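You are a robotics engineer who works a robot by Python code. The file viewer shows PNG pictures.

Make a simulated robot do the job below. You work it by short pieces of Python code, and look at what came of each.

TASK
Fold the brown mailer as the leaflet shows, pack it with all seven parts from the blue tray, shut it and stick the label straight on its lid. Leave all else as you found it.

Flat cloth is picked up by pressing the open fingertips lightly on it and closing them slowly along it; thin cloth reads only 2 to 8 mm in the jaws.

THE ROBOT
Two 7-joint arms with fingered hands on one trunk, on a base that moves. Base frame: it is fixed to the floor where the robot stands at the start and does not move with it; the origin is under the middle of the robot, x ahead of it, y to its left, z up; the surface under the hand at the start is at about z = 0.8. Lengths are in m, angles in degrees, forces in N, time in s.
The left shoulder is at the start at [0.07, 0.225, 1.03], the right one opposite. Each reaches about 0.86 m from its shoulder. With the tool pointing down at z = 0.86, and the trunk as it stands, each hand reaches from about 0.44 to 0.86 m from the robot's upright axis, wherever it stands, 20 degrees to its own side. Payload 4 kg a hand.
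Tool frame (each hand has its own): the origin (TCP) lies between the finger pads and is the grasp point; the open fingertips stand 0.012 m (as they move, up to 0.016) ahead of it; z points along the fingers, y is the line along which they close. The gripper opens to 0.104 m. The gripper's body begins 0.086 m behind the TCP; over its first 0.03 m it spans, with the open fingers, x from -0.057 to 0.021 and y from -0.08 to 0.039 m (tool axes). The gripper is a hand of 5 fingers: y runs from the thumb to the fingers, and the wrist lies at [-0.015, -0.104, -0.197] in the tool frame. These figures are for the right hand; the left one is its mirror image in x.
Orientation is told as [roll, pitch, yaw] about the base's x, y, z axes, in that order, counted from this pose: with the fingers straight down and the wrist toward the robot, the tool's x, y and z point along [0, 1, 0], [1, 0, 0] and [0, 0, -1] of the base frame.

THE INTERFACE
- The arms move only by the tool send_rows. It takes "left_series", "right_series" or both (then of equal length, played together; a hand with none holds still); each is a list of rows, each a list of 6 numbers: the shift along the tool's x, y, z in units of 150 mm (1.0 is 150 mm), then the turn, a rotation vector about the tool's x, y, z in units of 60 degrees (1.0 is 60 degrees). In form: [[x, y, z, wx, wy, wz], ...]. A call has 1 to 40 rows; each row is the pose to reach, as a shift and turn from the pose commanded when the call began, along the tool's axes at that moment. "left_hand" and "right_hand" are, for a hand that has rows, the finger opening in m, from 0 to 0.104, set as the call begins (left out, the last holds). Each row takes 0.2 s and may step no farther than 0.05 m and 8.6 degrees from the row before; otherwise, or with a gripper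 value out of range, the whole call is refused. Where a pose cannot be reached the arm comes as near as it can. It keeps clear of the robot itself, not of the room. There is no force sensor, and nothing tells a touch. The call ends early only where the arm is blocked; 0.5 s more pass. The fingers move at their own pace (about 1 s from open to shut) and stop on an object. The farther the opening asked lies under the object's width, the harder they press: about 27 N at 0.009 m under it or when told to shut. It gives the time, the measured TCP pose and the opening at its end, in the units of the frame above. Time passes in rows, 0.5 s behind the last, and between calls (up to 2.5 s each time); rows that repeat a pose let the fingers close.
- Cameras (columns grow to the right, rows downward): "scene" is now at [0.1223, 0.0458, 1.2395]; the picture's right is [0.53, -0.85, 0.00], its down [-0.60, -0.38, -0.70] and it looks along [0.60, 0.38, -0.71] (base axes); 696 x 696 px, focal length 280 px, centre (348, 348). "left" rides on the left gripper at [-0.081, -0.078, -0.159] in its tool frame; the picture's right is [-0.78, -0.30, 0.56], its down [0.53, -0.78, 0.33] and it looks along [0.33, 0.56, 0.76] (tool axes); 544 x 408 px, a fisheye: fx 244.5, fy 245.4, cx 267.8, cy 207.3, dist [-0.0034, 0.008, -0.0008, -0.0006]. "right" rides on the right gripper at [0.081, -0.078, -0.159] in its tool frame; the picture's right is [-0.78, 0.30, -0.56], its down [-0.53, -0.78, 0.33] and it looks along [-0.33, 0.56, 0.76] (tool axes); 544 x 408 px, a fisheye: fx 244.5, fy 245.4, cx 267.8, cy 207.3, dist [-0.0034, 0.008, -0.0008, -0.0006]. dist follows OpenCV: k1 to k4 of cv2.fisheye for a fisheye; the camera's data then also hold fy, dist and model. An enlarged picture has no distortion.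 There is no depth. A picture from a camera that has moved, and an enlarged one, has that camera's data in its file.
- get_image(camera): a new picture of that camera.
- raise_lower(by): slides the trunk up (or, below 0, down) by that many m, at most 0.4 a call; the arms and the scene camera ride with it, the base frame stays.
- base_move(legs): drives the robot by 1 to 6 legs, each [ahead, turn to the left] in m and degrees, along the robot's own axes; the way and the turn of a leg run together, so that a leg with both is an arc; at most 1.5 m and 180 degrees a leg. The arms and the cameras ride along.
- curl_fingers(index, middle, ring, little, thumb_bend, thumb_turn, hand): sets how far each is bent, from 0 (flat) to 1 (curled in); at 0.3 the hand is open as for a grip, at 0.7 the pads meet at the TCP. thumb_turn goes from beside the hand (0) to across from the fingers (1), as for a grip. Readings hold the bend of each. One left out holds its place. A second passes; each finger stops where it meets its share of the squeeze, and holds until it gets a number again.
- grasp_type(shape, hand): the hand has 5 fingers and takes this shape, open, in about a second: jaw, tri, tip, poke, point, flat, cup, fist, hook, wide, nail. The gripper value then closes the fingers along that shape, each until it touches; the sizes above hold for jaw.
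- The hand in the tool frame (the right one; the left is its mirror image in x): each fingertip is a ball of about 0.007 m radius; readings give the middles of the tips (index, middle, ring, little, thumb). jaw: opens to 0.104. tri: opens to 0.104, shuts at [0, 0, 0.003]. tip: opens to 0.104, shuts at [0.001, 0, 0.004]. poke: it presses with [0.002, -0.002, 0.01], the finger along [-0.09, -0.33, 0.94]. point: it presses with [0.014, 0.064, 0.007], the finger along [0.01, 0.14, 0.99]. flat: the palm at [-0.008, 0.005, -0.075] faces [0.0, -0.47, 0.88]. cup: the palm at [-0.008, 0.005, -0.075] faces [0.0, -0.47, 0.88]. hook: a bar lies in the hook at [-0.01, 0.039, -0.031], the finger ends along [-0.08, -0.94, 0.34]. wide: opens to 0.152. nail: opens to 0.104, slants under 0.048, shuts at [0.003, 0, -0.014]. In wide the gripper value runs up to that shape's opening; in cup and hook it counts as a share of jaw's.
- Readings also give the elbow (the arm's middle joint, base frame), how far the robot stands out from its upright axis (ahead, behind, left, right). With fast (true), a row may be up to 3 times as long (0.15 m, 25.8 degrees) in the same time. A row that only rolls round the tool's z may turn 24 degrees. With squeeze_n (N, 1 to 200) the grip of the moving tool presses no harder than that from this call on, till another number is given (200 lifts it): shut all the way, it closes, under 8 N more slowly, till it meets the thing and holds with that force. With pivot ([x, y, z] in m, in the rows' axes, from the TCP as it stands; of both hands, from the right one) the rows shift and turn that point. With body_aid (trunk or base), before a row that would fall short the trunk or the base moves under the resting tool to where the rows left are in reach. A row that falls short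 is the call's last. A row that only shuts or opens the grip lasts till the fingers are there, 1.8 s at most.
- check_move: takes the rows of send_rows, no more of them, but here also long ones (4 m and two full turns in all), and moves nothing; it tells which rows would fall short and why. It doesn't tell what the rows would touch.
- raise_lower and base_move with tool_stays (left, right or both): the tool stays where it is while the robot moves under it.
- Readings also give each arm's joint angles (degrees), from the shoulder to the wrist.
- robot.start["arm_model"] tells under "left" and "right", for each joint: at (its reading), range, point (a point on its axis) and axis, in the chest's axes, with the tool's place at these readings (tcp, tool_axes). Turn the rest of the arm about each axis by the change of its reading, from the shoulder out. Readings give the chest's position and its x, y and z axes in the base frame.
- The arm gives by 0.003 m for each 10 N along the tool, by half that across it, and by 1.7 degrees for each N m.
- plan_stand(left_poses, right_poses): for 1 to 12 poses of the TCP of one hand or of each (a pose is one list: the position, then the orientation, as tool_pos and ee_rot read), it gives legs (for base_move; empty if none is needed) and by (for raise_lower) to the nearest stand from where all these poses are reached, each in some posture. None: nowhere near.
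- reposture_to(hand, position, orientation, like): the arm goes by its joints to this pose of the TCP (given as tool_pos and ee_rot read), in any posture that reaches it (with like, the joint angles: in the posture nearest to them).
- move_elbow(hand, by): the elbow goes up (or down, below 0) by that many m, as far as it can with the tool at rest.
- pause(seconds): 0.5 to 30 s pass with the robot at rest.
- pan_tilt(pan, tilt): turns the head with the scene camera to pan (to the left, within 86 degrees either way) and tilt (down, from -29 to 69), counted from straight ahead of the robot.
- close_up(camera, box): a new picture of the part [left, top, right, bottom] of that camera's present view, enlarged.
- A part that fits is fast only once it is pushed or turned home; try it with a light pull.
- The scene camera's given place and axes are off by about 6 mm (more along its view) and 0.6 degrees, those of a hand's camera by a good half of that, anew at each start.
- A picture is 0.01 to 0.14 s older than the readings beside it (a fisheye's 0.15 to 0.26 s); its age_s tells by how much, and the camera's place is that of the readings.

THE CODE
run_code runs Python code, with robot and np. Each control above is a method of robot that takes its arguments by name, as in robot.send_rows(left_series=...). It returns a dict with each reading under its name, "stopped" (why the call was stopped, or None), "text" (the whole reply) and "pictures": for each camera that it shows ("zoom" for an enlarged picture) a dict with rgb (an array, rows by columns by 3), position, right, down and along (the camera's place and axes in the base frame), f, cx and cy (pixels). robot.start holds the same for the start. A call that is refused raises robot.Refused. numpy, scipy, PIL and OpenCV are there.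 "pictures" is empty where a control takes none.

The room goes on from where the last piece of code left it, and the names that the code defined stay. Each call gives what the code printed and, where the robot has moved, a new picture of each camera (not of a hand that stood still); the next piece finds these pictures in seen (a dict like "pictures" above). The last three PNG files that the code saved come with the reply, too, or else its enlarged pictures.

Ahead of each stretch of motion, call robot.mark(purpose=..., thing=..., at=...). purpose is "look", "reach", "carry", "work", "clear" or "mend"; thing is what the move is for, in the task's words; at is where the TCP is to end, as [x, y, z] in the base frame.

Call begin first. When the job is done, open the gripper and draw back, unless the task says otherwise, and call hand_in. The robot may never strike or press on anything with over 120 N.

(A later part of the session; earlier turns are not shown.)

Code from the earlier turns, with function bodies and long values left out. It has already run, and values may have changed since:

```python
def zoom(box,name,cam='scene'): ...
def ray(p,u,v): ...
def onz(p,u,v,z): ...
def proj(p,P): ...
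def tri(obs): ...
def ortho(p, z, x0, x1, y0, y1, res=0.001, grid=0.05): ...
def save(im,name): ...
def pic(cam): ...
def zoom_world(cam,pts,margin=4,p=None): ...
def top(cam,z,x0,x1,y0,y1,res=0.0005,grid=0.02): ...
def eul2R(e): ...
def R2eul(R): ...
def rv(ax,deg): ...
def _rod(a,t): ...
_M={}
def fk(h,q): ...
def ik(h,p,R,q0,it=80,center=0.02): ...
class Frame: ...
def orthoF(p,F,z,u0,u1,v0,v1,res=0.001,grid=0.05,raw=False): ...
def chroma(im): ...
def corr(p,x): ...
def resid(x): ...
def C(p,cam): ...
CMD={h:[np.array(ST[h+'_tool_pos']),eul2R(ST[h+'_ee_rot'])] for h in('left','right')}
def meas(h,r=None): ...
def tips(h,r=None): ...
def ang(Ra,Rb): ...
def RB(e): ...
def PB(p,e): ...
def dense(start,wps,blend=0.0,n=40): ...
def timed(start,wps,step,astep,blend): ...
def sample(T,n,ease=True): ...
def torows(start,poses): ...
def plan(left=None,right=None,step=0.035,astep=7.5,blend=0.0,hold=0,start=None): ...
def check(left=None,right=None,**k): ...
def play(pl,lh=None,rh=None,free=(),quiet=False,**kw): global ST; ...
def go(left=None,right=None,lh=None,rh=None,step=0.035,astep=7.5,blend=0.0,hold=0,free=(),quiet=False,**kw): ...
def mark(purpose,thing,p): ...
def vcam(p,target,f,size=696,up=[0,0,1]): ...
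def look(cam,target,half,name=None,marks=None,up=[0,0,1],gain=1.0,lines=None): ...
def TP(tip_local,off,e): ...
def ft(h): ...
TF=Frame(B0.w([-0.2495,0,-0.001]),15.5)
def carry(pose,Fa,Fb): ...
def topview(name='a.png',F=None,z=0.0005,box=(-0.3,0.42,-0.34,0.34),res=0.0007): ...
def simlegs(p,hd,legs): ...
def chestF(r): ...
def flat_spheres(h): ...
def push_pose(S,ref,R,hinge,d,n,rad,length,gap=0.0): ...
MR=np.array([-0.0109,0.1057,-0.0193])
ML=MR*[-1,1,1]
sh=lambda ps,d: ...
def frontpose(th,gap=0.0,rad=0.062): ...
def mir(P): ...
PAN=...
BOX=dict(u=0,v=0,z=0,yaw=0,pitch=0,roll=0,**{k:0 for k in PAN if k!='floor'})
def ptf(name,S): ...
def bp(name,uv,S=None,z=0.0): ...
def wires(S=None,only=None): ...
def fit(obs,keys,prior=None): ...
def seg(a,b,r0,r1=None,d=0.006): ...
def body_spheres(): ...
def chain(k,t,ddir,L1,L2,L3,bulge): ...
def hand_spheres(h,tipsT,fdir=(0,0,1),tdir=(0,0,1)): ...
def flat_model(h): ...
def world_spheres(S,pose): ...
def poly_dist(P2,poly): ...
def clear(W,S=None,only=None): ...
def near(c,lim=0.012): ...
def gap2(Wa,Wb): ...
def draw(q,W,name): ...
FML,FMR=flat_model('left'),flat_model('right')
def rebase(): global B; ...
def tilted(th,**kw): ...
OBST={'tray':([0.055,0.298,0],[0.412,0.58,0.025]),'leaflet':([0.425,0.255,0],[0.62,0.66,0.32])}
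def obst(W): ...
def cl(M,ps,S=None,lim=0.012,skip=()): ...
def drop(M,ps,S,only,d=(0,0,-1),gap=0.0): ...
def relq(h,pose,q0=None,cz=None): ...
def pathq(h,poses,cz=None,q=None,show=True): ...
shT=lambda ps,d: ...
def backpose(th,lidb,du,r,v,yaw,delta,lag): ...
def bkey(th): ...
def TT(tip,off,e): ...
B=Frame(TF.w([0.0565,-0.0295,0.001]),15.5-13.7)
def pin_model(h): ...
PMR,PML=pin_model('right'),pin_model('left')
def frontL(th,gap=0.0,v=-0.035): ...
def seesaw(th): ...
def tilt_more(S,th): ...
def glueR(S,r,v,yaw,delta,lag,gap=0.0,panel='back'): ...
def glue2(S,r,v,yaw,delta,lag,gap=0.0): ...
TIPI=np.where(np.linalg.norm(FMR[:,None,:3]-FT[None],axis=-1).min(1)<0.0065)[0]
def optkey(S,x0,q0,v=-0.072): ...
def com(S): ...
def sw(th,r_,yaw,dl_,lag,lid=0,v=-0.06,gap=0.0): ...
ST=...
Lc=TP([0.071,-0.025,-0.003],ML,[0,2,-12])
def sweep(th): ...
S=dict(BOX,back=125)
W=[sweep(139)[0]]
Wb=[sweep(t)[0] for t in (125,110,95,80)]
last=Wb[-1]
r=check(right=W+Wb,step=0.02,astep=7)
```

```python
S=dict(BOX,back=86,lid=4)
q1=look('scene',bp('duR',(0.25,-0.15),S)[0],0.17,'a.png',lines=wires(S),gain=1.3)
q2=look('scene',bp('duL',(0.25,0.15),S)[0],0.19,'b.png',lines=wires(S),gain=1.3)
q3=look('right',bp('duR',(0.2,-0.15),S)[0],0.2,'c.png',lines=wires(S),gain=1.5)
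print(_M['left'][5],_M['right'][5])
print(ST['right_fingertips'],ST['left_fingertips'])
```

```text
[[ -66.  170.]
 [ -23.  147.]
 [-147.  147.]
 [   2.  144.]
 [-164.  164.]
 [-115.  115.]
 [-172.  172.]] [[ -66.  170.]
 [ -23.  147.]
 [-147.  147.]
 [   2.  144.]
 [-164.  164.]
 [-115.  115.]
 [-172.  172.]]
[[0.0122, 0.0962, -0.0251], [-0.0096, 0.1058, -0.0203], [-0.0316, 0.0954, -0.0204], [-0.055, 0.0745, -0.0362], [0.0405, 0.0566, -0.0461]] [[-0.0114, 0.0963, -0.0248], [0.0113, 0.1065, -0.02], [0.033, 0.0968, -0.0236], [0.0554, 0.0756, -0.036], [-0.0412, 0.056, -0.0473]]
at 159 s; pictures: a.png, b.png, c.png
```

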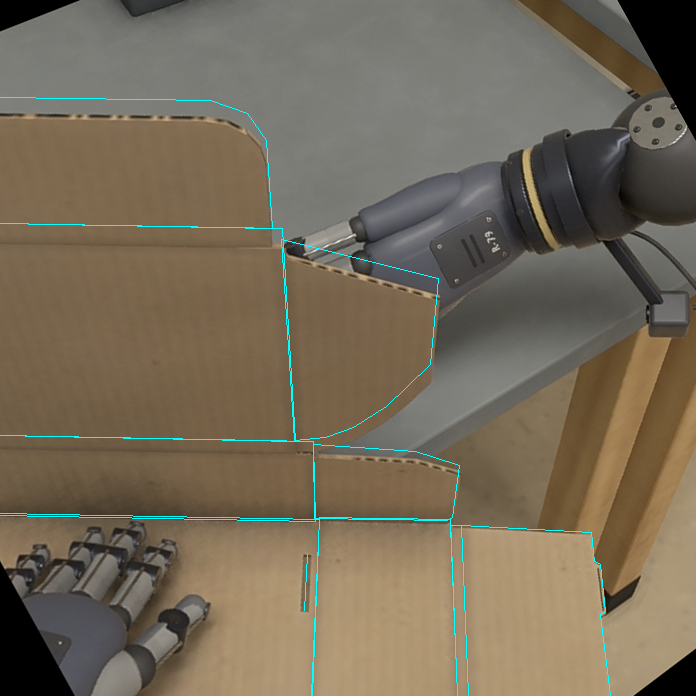

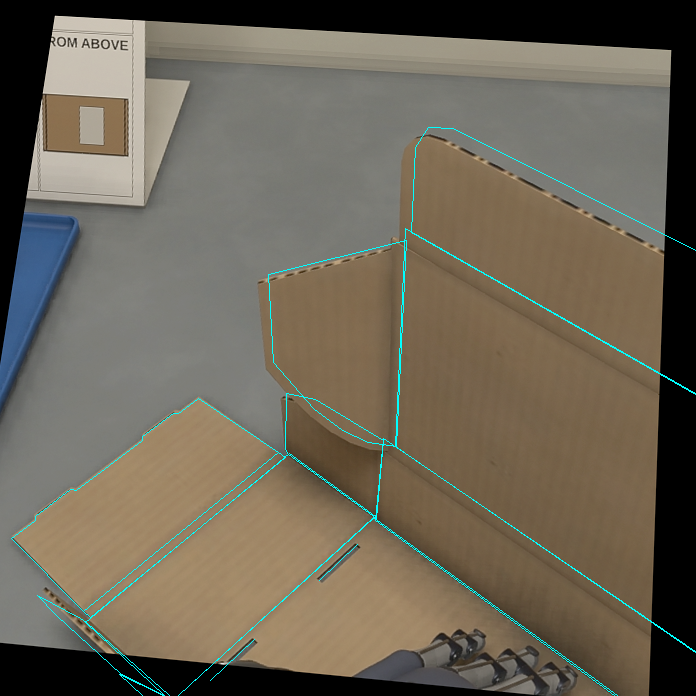

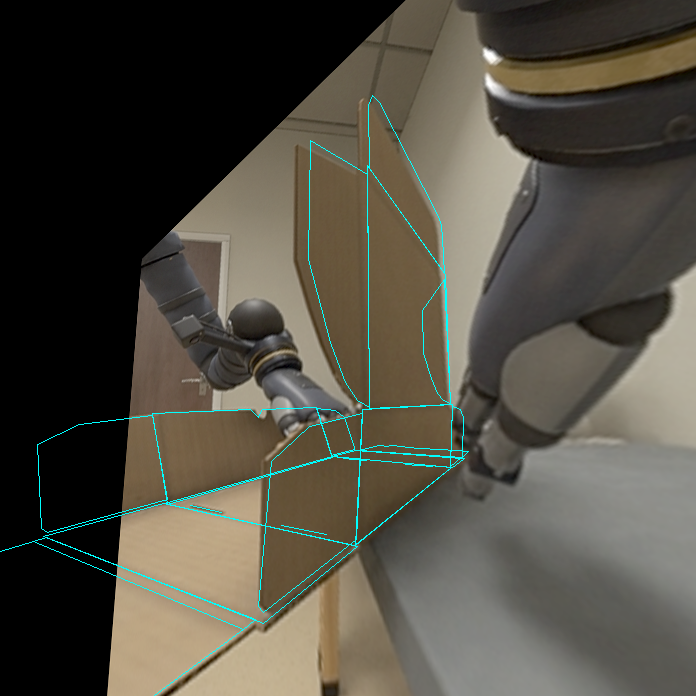

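```python
BOX.update(back=88,lid=3)
fit([(q1,457,473,'beR',(0.146,-0.212)),(q1,437,297,'duR',(0.303,-0.191)),(q1,283,246,'lid',(0.334,-0.1215)),(q1,591,533,'inR',(0.081,-0.294)),(q1,300,453,'back',(0.165,-0.125)),
(q2,258,282,'duL',(0.303,0.191)),(q2,281,398,'beL',(0.146,0.212)),(q2,199,398,'inL',(0.081,0.294)),(q2,13,538,'inL',(-0.081,0.294)),(q2,44,589,'feL',(-0.146,0.212)),
(q3,297,146,'duR',(0.303,-0.191)),(q3,264,461,'beR',(0.146,-0.212))],['u','v','yaw','back','lid','duL','duR','front'])
print('com',TF.l(com(BOX)),'centre',TF.l(bp('floor',(0,0))))
print(OBST)
print(PML.shape,FML.shape,TIPI)
```

```text
{'u': 0.0024, 'v': 0.0024, 'yaw': -2.7, 'back': 91.8, 'lid': -1.1, 'duL': 40.1, 'duR': 0.9, 'front': 71.9} res mm [1.1 1.2 1.5 0.5 0.7 1.1 0.6 0.2 0.3 0.6 0.9 0.8]
com [ 0.0151 -0.0351  0.0697] centre [[-0.0034 -0.0211  0.001 ]]
{'tray': ([0.055, 0.298, 0], [0.412, 0.58, 0.025]), 'leaflet': ([0.425, 0.255, 0], [0.62, 0.66, 0.32])}
(129, 4) (130, 4) [ 0  1  2 19 20 21 41 42 43]
at 159 s; pictures: none, as the robot has not moved
```

```python
BOX.update(back=91,lid=-0.3,front=71)
rebase()
Bt=Frame(TF.w([0.056,-0.03,0.001]),TF.deg)
print(B.deg-TF.deg,TF.l(B.w([0,0,0])),B.l(CMD['left'][0]),R2eul(B.R.T@CMD['left'][1]))
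print('PML tips',PML[[0,19,41]].round(3),PML[np.argmax(PML[:,2]+PML[:,3])].round(3))
Bd=Frame(TF.w([0.056,-0.03,0.001]),B.deg)
for yaw in (-60,-70,-80,-88):
  for u in (-0.015,0.0,0.012):
    ps=PB([u,0.115,-0.0135],[0,2.5,yaw])
    W=world_spheres(PML,ps);L=B.l(W[:,:3]);low=L[:,2]-W[:,3]<0.003
    c1=clear(W,BOX);c2=clear(W,dict(BOX,front=130))
    q1_,e1,m1,P1=relq('left',carry(ps,B,Bd));q2_,e2,m2,P2=relq('left',carry(ps,B,Bt))
    print(yaw,u,{k:round(c1[k]*1e3) for k in('back','lid','duL','beL','front')},{k:round(c2[k]*1e3) for k in('front','feL')},'thumb',L[low][-1,:2].round(3),'mid',B.l(ps[0]+ps[1]@ML)[:2].round(3),q1_.round(),'%.3f %d'%(e1,m1),q2_.round(),'%.3f %d'%(e2,m2))
```

```text
-36.53903194705585 [-0.0034 -0.0211  0.001 ] [-0.0368 -0.0178 -0.0186] [-0.      2.     -9.2758]
PML tips [[-0.013  0.1   -0.023  0.007]
 [ 0.011  0.109 -0.017  0.007]
 [ 0.034  0.103 -0.022  0.007]] [-0.002 -0.087 -0.012  0.007]
-60 -0.015 {'back': 5, 'lid': 43, 'duL': 31, 'beL': 37, 'front': 47} {'front': 1, 'feL': -14} thumb [-0.06   0.189] mid [0.048 0.028] [ 52.  24. -66.  70.  87. -66. -64.] 0.000 47 [ 39.  39. -66. 103.  53. -53.  -4.] 0.000 40
-60 0.0 {'back': -8, 'lid': 29, 'duL': 17, 'beL': 26, 'front': 60} {'front': 6, 'feL': 0} thumb [-0.045  0.189] mid [0.063 0.028] [ 53.  22. -66.  66.  87. -66. -66.] 0.000 44 [ 40.  38. -66. 100.  55. -53.  -6.] 0.000 44
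-60 0.012 {'back': -9, 'lid': 19, 'duL': 5, 'beL': 17, 'front': 61} {'front': 15, 'feL': 12} thumb [-0.033  0.189] mid [0.075 0.028] [ 53.  19. -66.  63.  87. -67. -67.] 0.000 42 [ 42.  37. -66.  97.  56. -52.  -8.] 0.000 46
-70 -0.015 {'back': 14, 'lid': 44, 'duL': 21, 'beL': 45, 'front': 56} {'front': 5, 'feL': -8} thumb [-0.047  0.195] mid [0.032 0.019] [ 54.  22. -67.  65.  90. -71. -75.] 0.000 43 [ 42.  39. -68. 100.  63. -53. -18.] 0.000 44
-70 0.0 {'back': -1, 'lid': 30, 'duL': 6, 'beL': 31, 'front': 64} {'front': 12, 'feL': 7} thumb [-0.032  0.195] mid [0.047 0.019] [ 55.  19. -67.  61.  90. -72. -77.] 0.000 41 [ 43.  37. -67.  97.  65. -53. -21.] 0.000 47
-70 0.012 {'back': -8, 'lid': 19, 'duL': -6, 'beL': 21, 'front': 66} {'front': 22, 'feL': 19} thumb [-0.02   0.195] mid [0.059 0.019] [ 56.  16. -67.  56.  90. -72. -79.] 0.000 39 [ 44.  36. -67.  94.  66. -53. -23.] 0.000 49
-80 -0.015 {'back': 24, 'lid': 46, 'duL': 9, 'beL': 48, 'front': 64} {'front': 4, 'feL': -1} thumb [-0.032  0.2  ] mid [0.014 0.012] [ 56.  19. -69.  60.  93. -76. -86.] 0.000 38 [ 44.  38. -68.  96.  72. -55. -33.] 0.000 47
-80 0.0 {'back': 9, 'lid': 31, 'duL': -5, 'beL': 34, 'front': 72} {'front': 18, 'feL': 14} thumb [-0.017  0.2  ] mid [0.029 0.012] [ 57.  16. -69.  54.  93. -77. -88.] 0.000 38 [ 45.  36. -68.  93.  74. -55. -35.] 0.000 50
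-80 0.012 {'back': -3, 'lid': 20, 'duL': -17, 'beL': 22, 'front': 74} {'front': 28, 'feL': 26} thumb [-0.005  0.2  ] mid [0.041 0.012] [ 58.  13. -68.  50.  93. -77. -90.] 0.000 35 [ 46.  35. -68.  90.  75. -56. -37.] 0.000 53
-88 -0.015 {'back': 35, 'lid': 47, 'duL': 0, 'beL': 48, 'front': 55} {'front': 2, 'feL': 5} thumb [-0.02   0.201] mid [-0.     0.009] [ 58.  16. -71.  55.  95. -80. -94.] 0.000 34 [ 45.  36. -69.  93.  78. -58. -44.] 0.000 50
-88 0.0 {'back': 20, 'lid': 32, 'duL': -14, 'beL': 34, 'front': 69} {'front': 16, 'feL': 19} thumb [-0.005  0.201] mid [0.015 0.009] [ 59.  13. -71.  49.  95. -81. -97.] 0.000 34 [ 46.  35. -68.  90.  79. -58. -46.] 0.000 54
-88 0.012 {'back': 8, 'lid': 20, 'duL': -25, 'beL': 22, 'front': 81} {'front': 28, 'feL': 31} thumb [0.007 0.201] mid [0.027 0.009] [ 60.  10. -70.  44.  94. -82. -99.] 0.000 32 [ 47.  33. -68.  87.  80. -59. -48.] 0.000 56
at 159 s; pictures: none, as the robot has not moved
```

```python
def inF(F,fn):
    global B
    B0=B;B=F
    try: return fn()
    finally: B=B0
def face_pose(M,ref,panel,S,fuv,e,gap=0.0,side=-1,only=None):
    """hand M with orientation e (mailer frame); its ref tip over flat point fuv of the panel, brought to touch its outer face"""
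    Rp,t=ptf(panel,S);R=RB(e) if np.ndim(e)==1 else e
    ps=(B.w(Rp@np.array([fuv[0],fuv[1],side*0.06])+t)-R@np.array(ref),R)
    return drop(M,ps,S,only or [panel],d=-side*Rp[:,2],gap=gap)
def touchpt(M,ps,panel,S):
    W=world_spheres(M,ps);R,t=ptf(panel,S);Q=(B.l(W[:,:3])-t)@R
    dd=np.hypot(poly_dist(Q[:,:2],PAN[panel][3]),Q[:,2]+0.0008)-W[:,3];i=dd.argmin();return int(i),Q[i,:2].round(3).tolist()
def earpose(name,e,gap=0.0,S0=None):
    S=dict(S0 or BOX);S[name]=e;sg=-1 if name[2]=='R' else 1
    M,ref=(FMR,MR) if sg<0 else (FML,ML)
    if name[0]=='b':
        yaw=np.interp(e,[0,45,90,130],[118,108,88,66]);rad=np.interp(e,[0,45,90,130],[0.046,0.052,0.058,0.062]);u=0.0865+0.03
    else:
        yaw=np.interp(e,[0,45,90,130],[40,56,80,102]);rad=np.interp(e,[0,45,90,130],[0.062,0.06,0.056,0.052]);u=-0.0865-0.033
    return face_pose(M,ref,name,S,(u,sg*(0.13+rad)),[0,-4,-sg*yaw],gap),S
Bd=Frame(TF.w([0.036,-0.021,0.001]),B.deg)
def f():
    out=[]
    for e in (0,20,45,70,90,110,129):
        ps,S=earpose('beR',e);out.append(ps);print(e,touchpt(FMR,ps,'beR',S),cl(FMR,ps,S,0.02))
    return out
E=inF(Bd,f)
Rr=inF(Bd,lambda:earpose('beR',0,0.02)[0])
_=pathq('right',[Rr]+E)
Lw=lambda:PB([-0.002,0.11,-0.0135],[0,2.5,-80])
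Lh=inF(Bd,lambda:PB([-0.022,0.095,0.068],[0,2.5,-78]))
L1=sh(CMD['left'],[0,0,0.004]);L2=carry(L1,B,Bd)
L3=inF(Bd,lambda:sh(L2,[-0.008,0,0.03]))
L4=inF(Bd,lambda:PB([-0.035,0.03,0.06],[0,2,-40]))
pl=plan(left=[L1,L2,L3,L4,Lh],right=[Rr],step=0.02,astep=7,blend=0.004)
for a,b in zip(pl['left'],pl['right']):
    print(inF(Bd,lambda:(cl(FML,a),cl(FMR,b))),cl(FMR,b),round(gap2(world_spheres(FML,a),world_spheres(FMR,b)),3))
print(inF(Bd,lambda:cl(PML,Lh,None,0.03)))
```

```text
0 (0, [0.12, -0.193]) {'beR': 0}
20 (0, [0.12, -0.199]) {'beR': 0}
45 (0, [0.12, -0.206]) {'beR': 0, 'outR': 20}
70 (19, [0.115, -0.185]) {'beR': 0, 'outR': 20}
90 (19, [0.115, -0.188]) {'floor': 20, 'beR': 0, 'outR': 19}
110 (19, [0.115, -0.19]) {'floor': 19, 'beR': 0}
129 (19, [0.115, -0.193]) {'floor': 19, 'beR': 0}
[ 38  70 -65  87 121 -56 -89] er 0.000 mg 43 elbow [ 0.09 -0.56  0.33]
[ 35  72 -62  92 119 -53 -86] er 0.000 mg 45 elbow [ 0.08 -0.57  0.33]
[ 29  77 -61 101 118 -45 -82] er 0.000 mg 43 elbow [ 0.07 -0.59  0.34]
[ 24  81 -62 110 113 -33 -72] er 0.000 mg 33 elbow [ 0.06 -0.6   0.36]
[ 23  83 -68 121  85 -19 -37] er 0.000 mg 22 elbow [ 0.05 -0.61  0.37]
[ 15  80 -63 128  41 -21  10] er 0.000 mg 16 elbow [ 0.05 -0.61  0.35]
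[  5  73 -55 133  16 -34  37] er 0.000 mg 10 elbow [ 0.04 -0.6   0.31]
[  2  63 -53 135   6 -49  47] er 0.000 mg 8 elbow [ 0.02 -0.58  0.25]
({'floor': -8, 'front': 5, 'table': -7}, {}) {} 0.095
({'floor': -8, 'front': 8, 'table': -7}, {}) {} 0.093
({'floor': -3, 'back': 6, 'table': -2}, {}) {} 0.091
({'back': 11}, {}) {} 0.087
({}, {}) {} 0.087
({'back': 11}, {}) {} 0.09
({'back': 9}, {}) {} 0.096
({'back': 9}, {'beR': 12}) {} 0.104
({'back': 11, 'lid': 11}, {'beR': 11}) {} 0.111
({}, {'beR': 12}) {} 0.12
({}, {}) {} 0.13
({}, {}) {} 0.142
({}, {}) {} 0.156
({}, {}) {} 0.171
({}, {}) {} 0.185
({}, {}) {} 0.193
{'lid': 28, 'duL': 19}
at 159 s; pictures: none, as the robot has not moved
```

```python
Bd=Frame(TF.w([0.047,-0.024,0.001]),B.deg)
Rr=inF(Bd,lambda:earpose('beR',0,0.025)[0])
L1=sh(CMD['left'],[0,0,0.003]);L2=carry(L1,B,Bd)
Rm=sh(CMD['right'],[0.03,-0.02,0.0])
r=check(left=[L1,L2],right=[Rr],step=0.02,astep=7)
if 'every row is in reach' in r['text']:
    mark('carry','mailer (slide it further onto the table)',L2[0])
    go(left=[L1,L2],right=[Rr],step=0.02,astep=7,blend=0.002)
    B=Bd
    q=look('scene',B.w([0.03,0,0.05]),0.38,'a.png',lines=wires(),gain=1.2)
```

```text
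12 rows; every row is in reach
left fingertips at the last pose, as now bent (base frame): [[0.359, 0.18, 0.805], [0.379, 0.194, 0.8], [0.382, 0.217, 0.803], [0.376, 0.247, 0.817], [0.31, 0.174, 0.829]]
right fingertips at the last pose, as now bent (base frame): [[0.365, 0.015, 0.835], [0.386, 0.028, 0.83], [0.409, 0.02, 0.83], [0.434, 0.002, 0.844], [0.342, -0.029, 0.854]]
left at [ 0.0066  0.0083 -0.0117] err mm [ 1.2 -1.6  3.9] deg 1.9 gap 0.0961 q [ 33  24 -67 107  24 -64  26] chest 1.216
right at [ 0.2179 -0.2449  0.0039] err mm [-0.2  0.4  0.4] deg 0.4 gap 0.0961 q [ 41  69 -66  84 121 -58 -90] chest 1.216
at 163 s; pictures: scene, right, left, a.png
```

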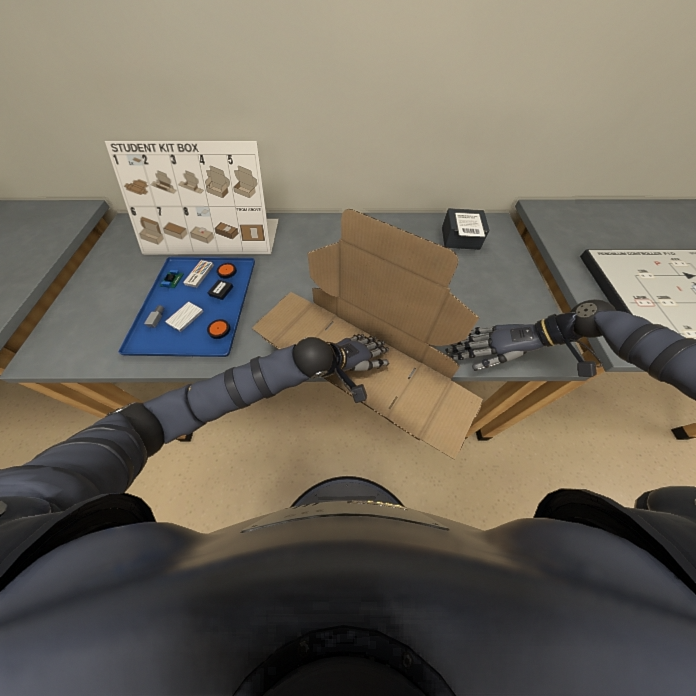

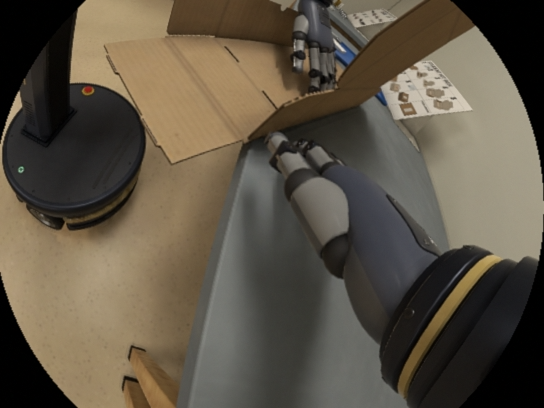

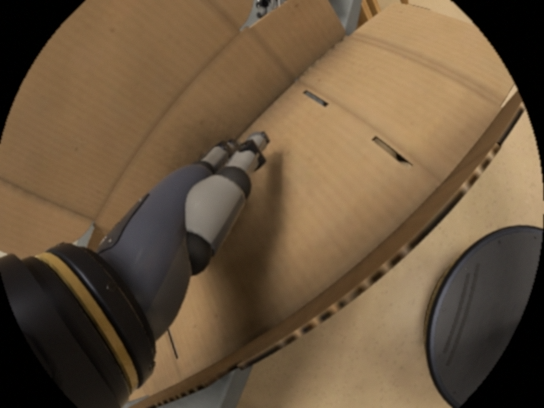

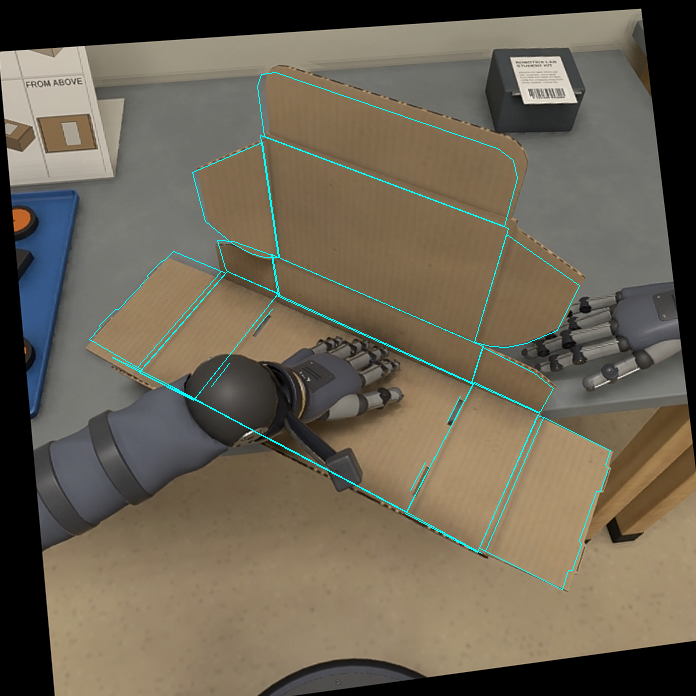

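```python
BOX.update(u=-0.004,yaw=1.3,back=89);rebase()
c=CMD['left']
L3=sh(c,[-0.008,0,0.03])
L4=PB([-0.035,0.035,0.062],[0,2,-42])
Lh=PB([-0.022,0.095,0.068],[0,2.5,-78])
r=check(left=[L3,L4,Lh],step=0.03,astep=8,blend=0.01)
if 'every row is in reach' in r['text']:
    mark('reach','mailer floor (hold it down with a wide hand)',Lw()[0])
    go(left=[L3,L4,Lh],step=0.03,astep=8,blend=0.01)
    ST=robot.curl_fingers(hand='left',thumb_bend=0,thumb_turn=1);print(ST['left_fingertips'])
    q=look('scene',B.w([0.03,0,0.05]),0.38,'a.png',lines=wires(),gain=1.2)
```

```text
12 rows; every row is in reach
left fingertips at the last pose, as now bent (base frame): [[0.306, 0.245, 0.888], [0.326, 0.233, 0.882], [0.349, 0.238, 0.887], [0.374, 0.256, 0.9], [0.281, 0.288, 0.912]]
left at [-0.0232  0.095   0.0684] err mm [-1.2  0.   0.4] deg 0.2 gap 0.0961 q [ 57  27 -65  81  92 -79 -68] chest 1.220
[[-0.0114, 0.0963, -0.0248], [0.0113, 0.1059, -0.0192], [0.0338, 0.097, -0.0247], [0.0554, 0.0756, -0.036], [-0.0917, -0.0191, -0.0372]]
at 166 s; pictures: scene, left, a.png
```

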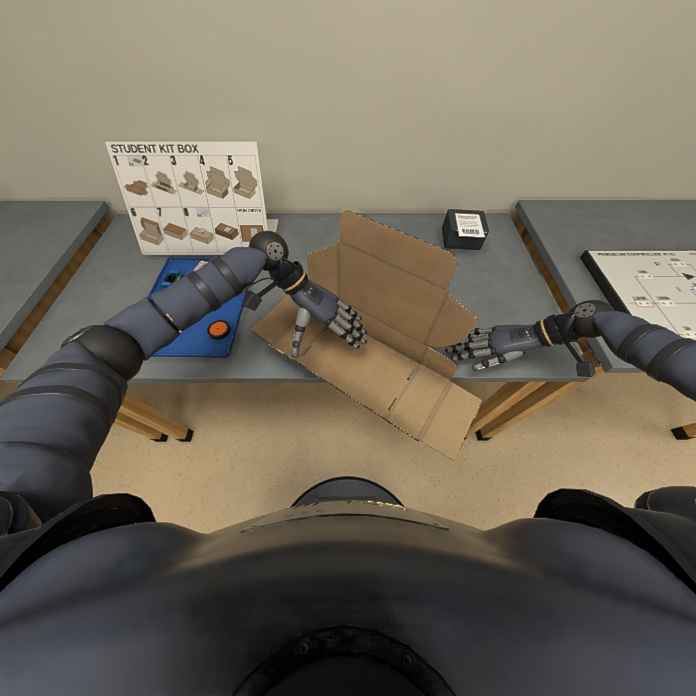

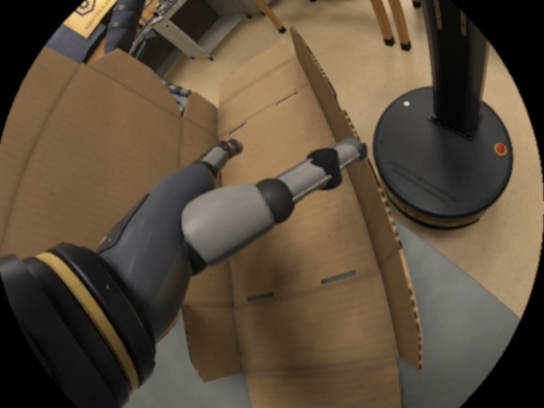

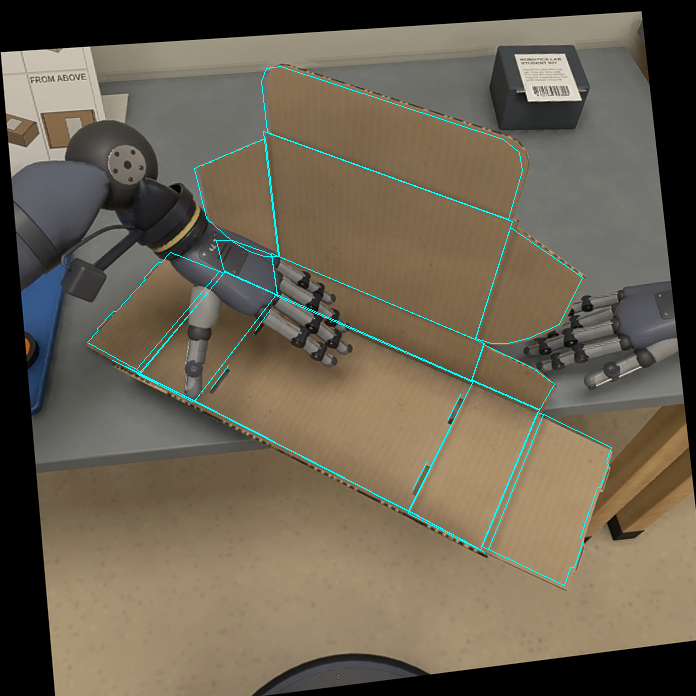

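```python
BOX.update(u=-0.001,yaw=0.4,back=88);rebase()
La=PB([-0.012,0.105,0.02],[0,2.5,-80])
go(left=[La,PB([-0.003,0.11,-0.003],[0,2.5,-80]),Lw()],step=0.02,blend=0.008);ft('left')
print(ST['left_fingertips'])
if ST['left_fingertips'][4][1]<-0.08:
    E=[earpose('beR',e)[0] for e in (0,20,45,70,90)]
    r=check(right=E,step=0.015,astep=6)
    if 'every row is in reach' in r['text']:
        mark('work','mailer back right ear (fold in)',E[-1][0])
        go(right=E,step=0.015,astep=6)
        q=look('scene',B.w([0.03,-0.1,0.03]),0.2,'a.png',lines=wires(dict(BOX,beR=90)),gain=1.2)
```

```text
left at [-0.0027  0.1091 -0.0063] err mm [-0.7 -0.9  7.2] deg 1.1 gap 0.1638 q [ 54  20 -66  64  90 -76 -81] chest 1.221
left tips [-0.0114, 0.0963, -0.0248] [0.0124, 0.1076, -0.0212] [-0.0209, -0.0816, -0.0112] | local [[0.0048, 0.0113, 0.0137], [-0.0385, 0.1846, 0.0091]]
[[-0.0114, 0.0963, -0.0248], [0.0124, 0.1076, -0.0212], [0.0338, 0.097, -0.0247], [0.0554, 0.0756, -0.036], [-0.0209, -0.0816, -0.0112]]
14 rows; every row is in reach
right fingertips at the last pose, as now bent (base frame): [[0.274, 0.098, 0.836], [0.298, 0.1, 0.832], [0.314, 0.082, 0.831], [0.328, 0.054, 0.845], [0.233, 0.071, 0.855]]
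right at [ 0.0147 -0.2461  0.0039] err mm [-0.3 -0.7 -0.7] deg 0.4 gap 0.0001 q [ 26  80 -72 125  52 -20   0] chest 1.220
at 172 s; pictures: scene, right, left, a.png
```

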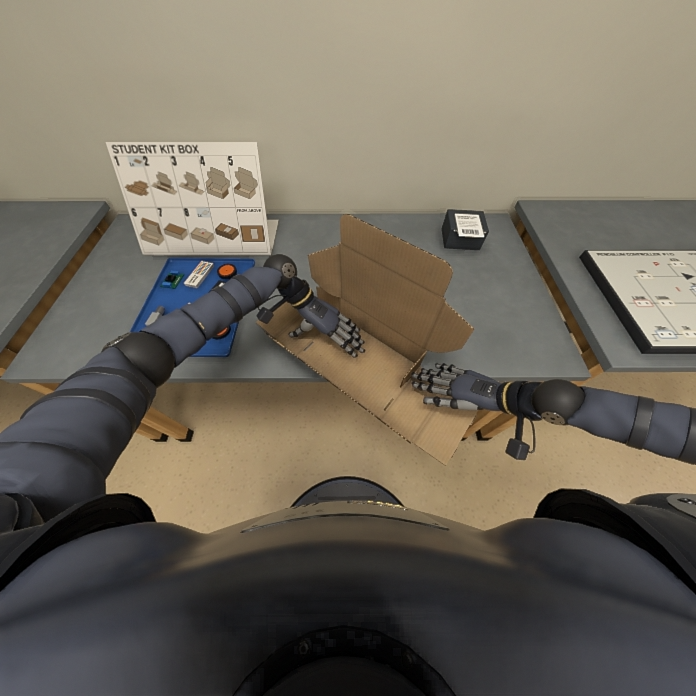

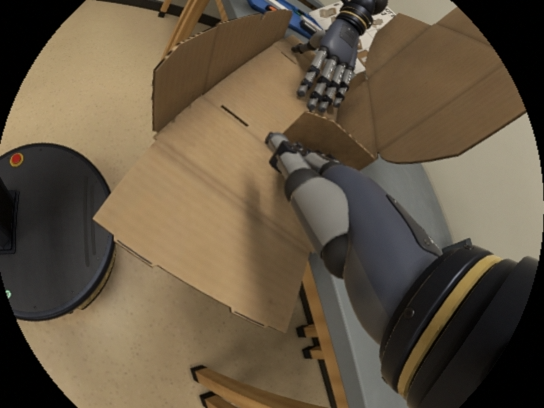

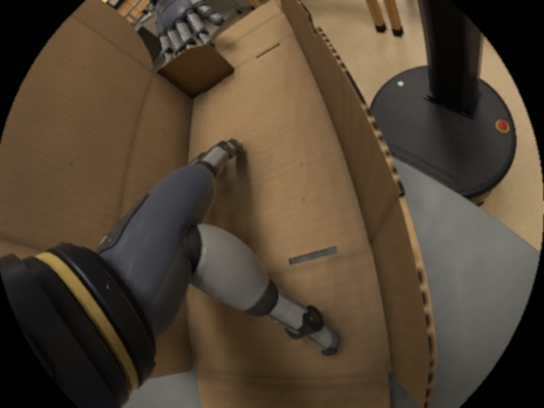

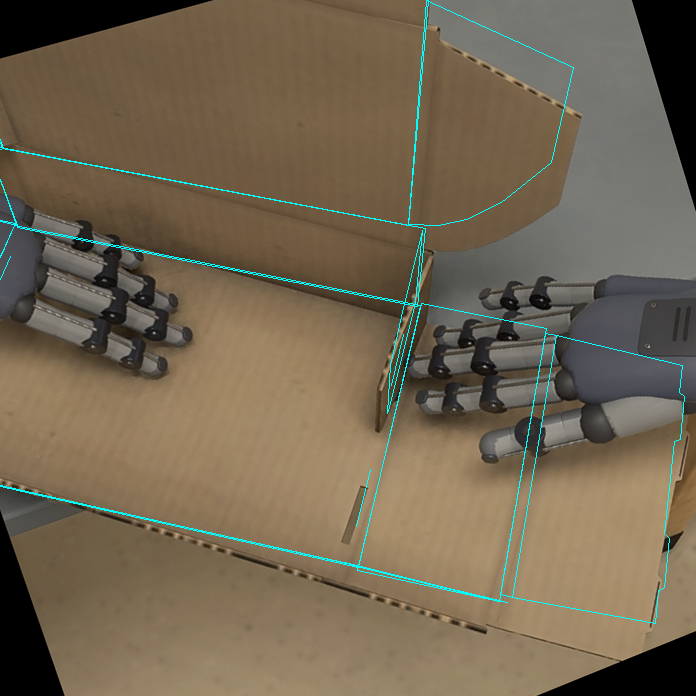

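```python
print(ST['left_fingertips']);print(B.l(tips('left')).round(4))
q2=look('scene',bp('floor',(0,-0.2))[0],0.2,'a.png',gain=1.3)
q3=look('scene',bp('floor',(0,0.17))[0],0.2,'b.png',gain=1.3)
q4=look('left',bp('floor',(0,-0.05))[0],0.17,'c.png',gain=1.3)
```

```text
[[-0.0114, 0.0963, -0.0248], [0.011, 0.1081, -0.0226], [0.0338, 0.097, -0.0247], [0.0554, 0.0756, -0.036], [-0.0205, -0.0822, -0.0111]]
[[ 0.0057  0.0123  0.0113]
 [ 0.0298  0.0049  0.0084]
 [ 0.0503  0.0197  0.0112]
 [ 0.0678  0.0439  0.0238]
 [-0.0351  0.1869  0.0083]]
at 172 s; pictures: a.png, b.png, c.png
```

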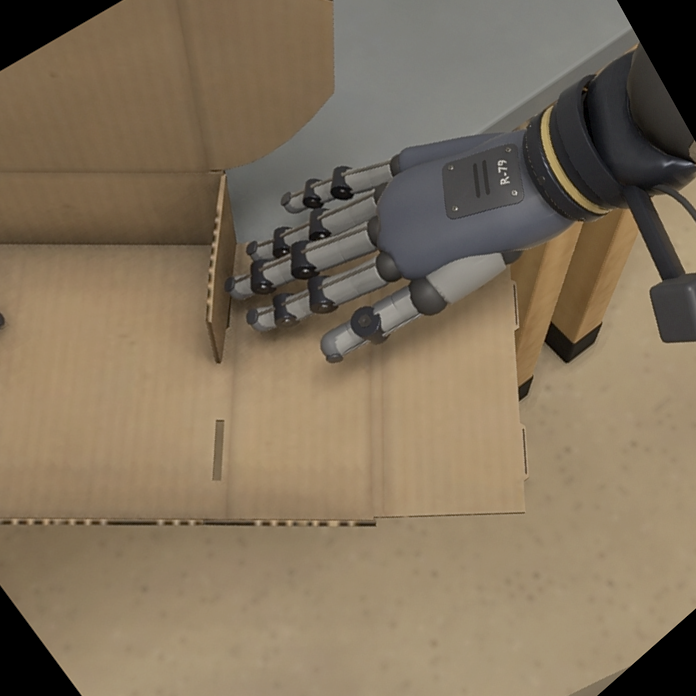

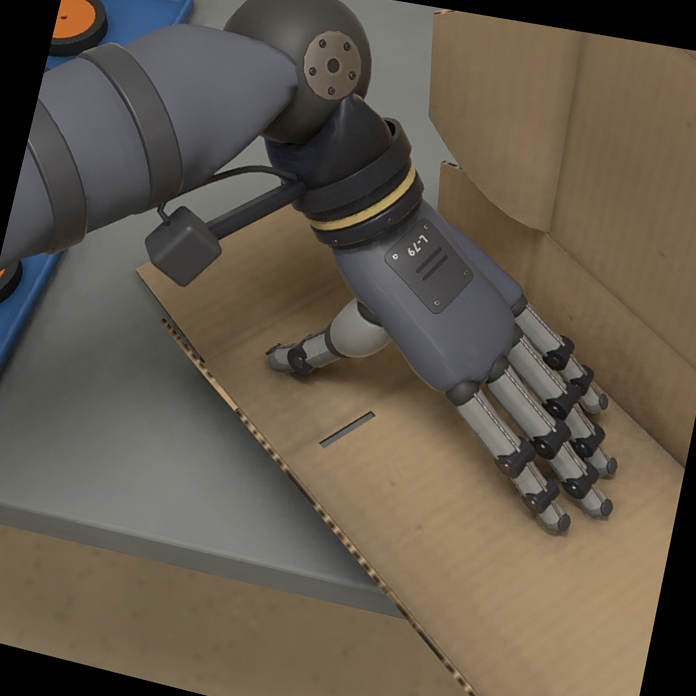

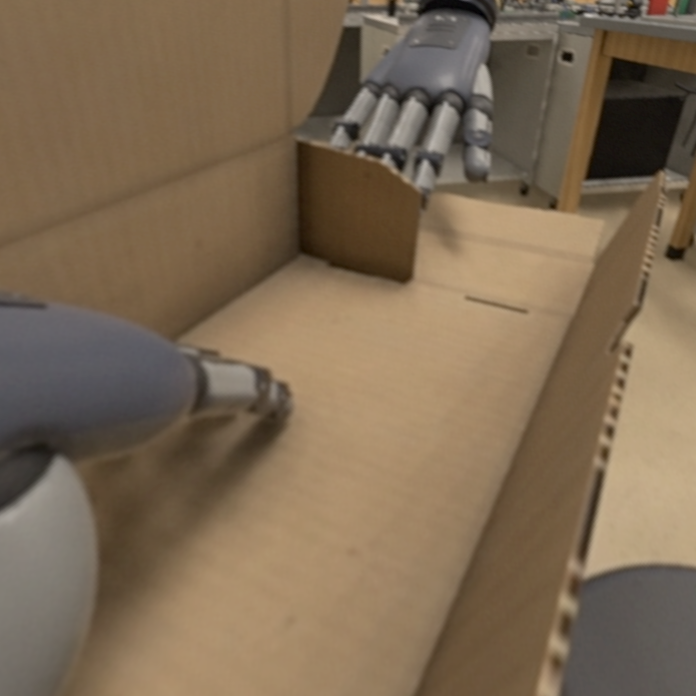

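```python
BOX.update(beR=92,yaw=-5)
fit([(q2,219,421,'floor',(-0.028,-0.1267)),(q2,217,480,'floor',(-0.0635,-0.1267)),(q2,525,513,'inR',(-0.081,-0.294)),(q2,375,523,'feR',(-0.146,-0.212)),(q2,219,361,'beR',(0.0905,-0.2115)),(q2,207,319,'beR',(0.146,-0.212)),(q2,224,172,'back',(0.165,-0.131)),
(q3,373,413,'floor',(-0.028,0.1267)),(q3,321,445,'floor',(-0.0635,0.1267)),(q3,137,271,'inL',(-0.081,0.294)),(q3,163,320,'feL',(-0.146,0.212)),(q3,441,163,'beL',(0.146,0.212)),(q3,433,12,'duL',(0.303,0.191))],['u','v','yaw','back','beR','front','duL'])
print(B.l(tips('right')).round(4))
```

```text
{'u': -0.0009, 'v': -0.0013, 'yaw': -4.6, 'back': 90.7, 'beR': 93.9, 'front': 72.7, 'duL': 40.5} res mm [1.  0.3 0.5 0.2 1.7 1.  0.9 0.1 0.1 1.  0.9 1.2 0.3]
[[ 0.0063 -0.153   0.0329]
 [ 0.0282 -0.1419  0.0312]
 [ 0.0495 -0.1537  0.0316]
 [ 0.0721 -0.1765  0.0457]
 [-0.0239 -0.1918  0.0542]]
at 172 s; pictures: none, as the robot has not moved
```

```python
rebase()
E=[earpose('beR',e)[0] for e in (104,116,128)]
Eb=[earpose('beR',e)[0] for e in (105,80)]
Ru=TP([0.015,-0.19,0.10],MR,[0,-4,78])
for w in E+Eb+[Ru]: print(cl(FMR,w,dict(BOX,beR=85)),round(gap2(world_spheres(FMR,w),world_spheres(PML,CMD['left'])),3))
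Eb[1]=sh(Eb[1],[-0.005,-0.003,0.02])
r=check(right=E+Eb+[Ru],step=0.02,astep=7)
if 'every row is in reach' in r['text']:
    go(right=E,step=0.015,astep=6)
    qm=look('scene',B.w([0.03,-0.1,0.03]),0.14,'b.png',lines=wires(dict(BOX,beR=128)),gain=1.2)
    mark('clear','mailer back right ear',Ru[0])
    go(right=Eb+[Ru],step=0.03,astep=7.5,blend=0.01)
    q=look('scene',B.w([0.03,-0.1,0.03]),0.2,'a.png',lines=wires(dict(BOX,beR=85)),gain=1.2)
```

```text
{'beR': -7} 0.119
{'beR': -9} 0.107
{'beR': -8} 0.094
{'beR': -9} 0.118
{'beR': 5} 0.143
{} 0.204
14 rows; right hand would fall short: row 13, 14 (row 13: joint 4 at its end (1 is at the shoulder); short by 0.005 m and 1.0 degrees; the last pose is in reach with the trunk moved by 0.05 m; with body_aid the robot looks for a place from which the rows are in reach)
right fingertips at the last pose, as now bent (base frame): [[0.228, 0.066, 0.902], [0.253, 0.063, 0.9], [0.264, 0.041, 0.9], [0.27, 0.01, 0.914], [0.182, 0.051, 0.924]]
at 172 s; pictures: scene
```

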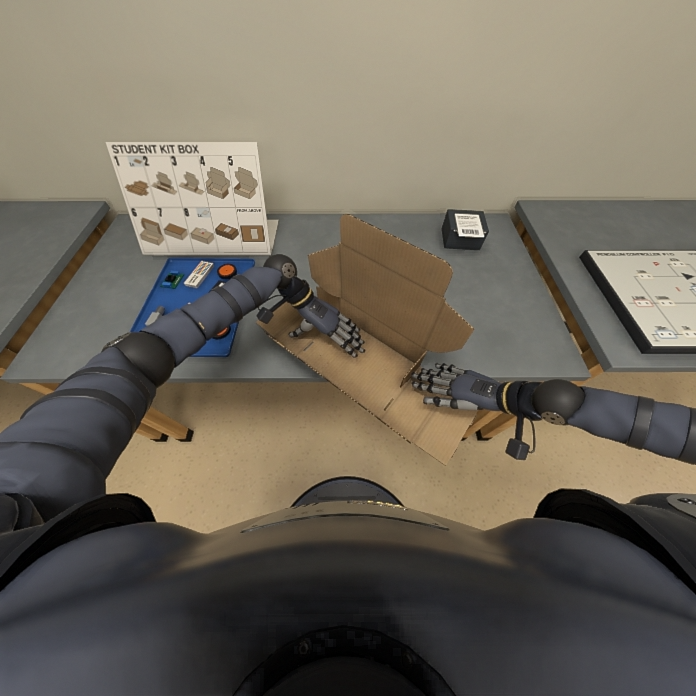

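```python
Ru=TP([0.015,-0.19,0.095],MR,[0,-12,98])
def frontR(th,gap=0.0,v=0.005,S0=None):
    S=dict(S0 or BOX,front=th)
    rad=np.interp(th,[60,130],[0.060,0.054])
    return face_pose(FMR,MR,'front',S,(-0.0865-rad,v+0.02),[0,np.interp(th,[70,130],[-8,6]),np.interp(th,[70,130],[46,42])],gap),S
def f():
    out=[]
    for th in (72,90,110,125,134):
        ps,S=frontR(th,S0=dict(BOX,beR=85));out.append(ps);print(th,touchpt(FMR,ps,'front',S),cl(FMR,ps,S,0.02),round(gap2(world_spheres(FMR,ps),world_spheres(PML,carry(CMD['left'],B0_,Bt))),3),cl(PML,carry(CMD['left'],B0_,Bt),S))
    return out
B0_=B
Fw=inF(Bt,f)
_=pathq('right',E+Eb+[Ru]+Fw)
print(TF.l(Fw[0][0]+Fw[0][1]@np.array([0.081,-0.078,-0.159])))
```

```text
72 (61, [-0.153, -0.027]) {'front': 0} 0.102 {'floor': -8, 'duL': 10, 'outL': -4, 'spL': 10, 'table': -7}
90 (41, [-0.146, 0.007]) {'front': 0} 0.088 {'floor': -8, 'duL': 10, 'outL': -4, 'spL': 10, 'table': -7}
110 (41, [-0.149, 0.006]) {'front': 0} 0.07 {'floor': -8, 'duL': 10, 'outL': -4, 'spL': 10, 'table': -7}
125 (41, [-0.151, 0.006]) {'front': 0} 0.054 {'floor': -8, 'front': 8, 'feL': 5, 'duL': 10, 'outL': -4, 'spL': 10, 'table': -7}
134 (41, [-0.152, 0.006]) {'front': 0} 0.044 {'floor': -8, 'front': 5, 'feL': -3, 'duL': 10, 'outL': -4, 'spL': 10, 'table': -7}
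[ 10  74 -61 133  14 -33  40] er 0.000 mg 11 elbow [ 0.04 -0.63  0.32]
[  7  68 -59 135   8 -43  47] er 0.000 mg 9 elbow [ 0.03 -0.62  0.29]
[  6  62 -57 136   3 -52  52] er 0.000 mg 8 elbow [ 0.02 -0.6   0.25]
[  9  74 -60 133  14 -34  40] er 0.000 mg 10 elbow [ 0.04 -0.63  0.31]
[ 21  84 -68 130  48 -19   5] er 0.000 mg 13 elbow [ 0.05 -0.64  0.38]
[ 30  95 -81 130 133  -8 -84] er 0.000 mg 13 elbow [ 0.03 -0.66  0.43]
[ 18  55 -78 139  -3 -53  46] er 0.000 mg 4 elbow [ 0.04 -0.56  0.23]
[ 24  52 -76 141   8 -61  43] er 0.000 mg 3 elbow [ 0.05 -0.54  0.22]
[ 29  49 -74 139  18 -69  41] er 0.000 mg 4 elbow [ 0.06 -0.51  0.22]
[ 33  46 -73 136  24 -73  40] er 0.000 mg 7 elbow [ 0.07 -0.49  0.22]
[ 34  45 -73 134  27 -73  40] er 0.000 mg 9 elbow [ 0.07 -0.48  0.22]
[-0.2759 -0.0849  0.1637]
at 172 s; pictures: none, as the robot has not moved
```

```python
Bt=Frame(TF.w([0.10,-0.03,0.001]),TF.deg-15)
def frontR(th,gap=0.0,v=0.005,S0=None):
    S=dict(S0 or BOX,front=th)
    rad=np.interp(th,[60,130],[0.058,0.052])
    return face_pose(FMR,MR,'front',S,(-0.0865-rad,v+0.02),[0,np.interp(th,[70,130],[-12,2]),np.interp(th,[70,130],[50,48])],gap),S
Fw=inF(Bt,f)
_=pathq('right',[Ru]+Fw,q=[21,84,-68,130,48,-19,5])
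print(TF.l(Fw[0][0]+Fw[0][1]@np.array([0.081,-0.078,-0.159])))
print(relq('left',carry(CMD['left'],B,Bt))[:3])
print(inF(Bt,lambda:TF.l(bp('inR',[(-0.084,-0.2175),(-0.081,-0.294)]))),inF(Bt,lambda:TF.l(bp('inL',[(0.081,0.294),(-0.081,0.294)]))))
```

```text
72 (61, [-0.148, -0.027]) {'front': 0} 0.102 {'floor': -8, 'duL': 10, 'outL': -4, 'spL': 10, 'table': -7}
90 (41, [-0.144, 0.008]) {'front': 0} 0.087 {'floor': -8, 'duL': 10, 'outL': -4, 'spL': 10, 'table': -7}
110 (41, [-0.148, 0.008]) {'front': 0} 0.07 {'floor': -8, 'duL': 10, 'outL': -4, 'spL': 10, 'table': -7}
125 (41, [-0.15, 0.008]) {'front': 0} 0.055 {'floor': -8, 'front': 8, 'feL': 5, 'duL': 10, 'outL': -4, 'spL': 10, 'table': -7}
134 (41, [-0.151, 0.008]) {'front': 0} 0.046 {'floor': -8, 'front': 5, 'feL': -3, 'duL': 10, 'outL': -4, 'spL': 10, 'table': -7}
[ 30  95 -81 130 133  -8 -84] er 0.000 mg 13 elbow [ 0.03 -0.66  0.43]
[ 13  40 -72 132 -11 -61  50] er 0.000 mg 12 elbow [-0.   -0.51  0.16]
[ 18  39 -70 133  -1 -68  47] er 0.000 mg 11 elbow [ 0.01 -0.49  0.17]
[ 23  37 -67 132   9 -74  44] er 0.000 mg 12 elbow [ 0.03 -0.47  0.17]
[ 27  36 -66 129  16 -76  43] er 0.000 mg 14 elbow [ 0.04 -0.46  0.18]
[ 28  36 -66 128  18 -76  42] er 0.000 mg 16 elbow [ 0.04 -0.45  0.18]
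[-0.2403 -0.0164  0.1467]
(array([ 49.345 ,  25.1843, -62.6535,  71.2529,  82.9589, -64.7026, -59.5415]), np.float64(4.954410903497629e-16), np.float64(48.18430794727474))
[[-0.0374 -0.2183  0.001 ]
 [-0.0543 -0.293   0.001 ]] [[0.2543 0.233  0.0001]
 [0.0979 0.2749 0.0001]]
at 172 s; pictures: none, as the robot has not moved
```

```python
Ru=TP([0.01,-0.18,0.095],MR,[0,-14,90])
Eb=[earpose('beR',105)[0],sh(TP([0.025,-0.155,0.055],MR,[0,-8,86]),[0,0,0])]
r=check(right=E+Eb+[Ru],step=0.02,astep=7)
if 'every row is in reach' in r['text']:
    mark('work','mailer back right ear (fold in)',E[-1][0])
    go(right=E,step=0.015,astep=6)
    qm=look('scene',B.w([0.03,-0.1,0.03]),0.14,'b.png',lines=wires(dict(BOX,beR=128)),gain=1.2)
    mark('clear','mailer back right ear',Ru[0])
    go(right=Eb+[Ru],step=0.03,astep=7.5,blend=0.01)
    q=look('scene',B.w([0.03,-0.1,0.03]),0.2,'a.png',lines=wires(dict(BOX,beR=85)),gain=1.2)
```

```text
12 rows; every row is in reach
right fingertips at the last pose, as now bent (base frame): [[0.227, 0.072, 0.895], [0.252, 0.075, 0.895], [0.268, 0.055, 0.893], [0.279, 0.024, 0.903], [0.184, 0.044, 0.91]]
right at [-0.0185 -0.1944  0.0025] err mm [ 1.7 -1.7  0.6] deg 0.3 gap 0.0001 q [  8  63 -60 136   3 -51  54] chest 1.219
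right at [-0.0016 -0.2787  0.0504] err mm [-0.7 -0.9 -0.3] deg 0.1 gap 0.0001 q [ 20  95 -77 135 -56  -6 106] chest 1.219
at 176 s; pictures: scene, right, b.png, a.png
```

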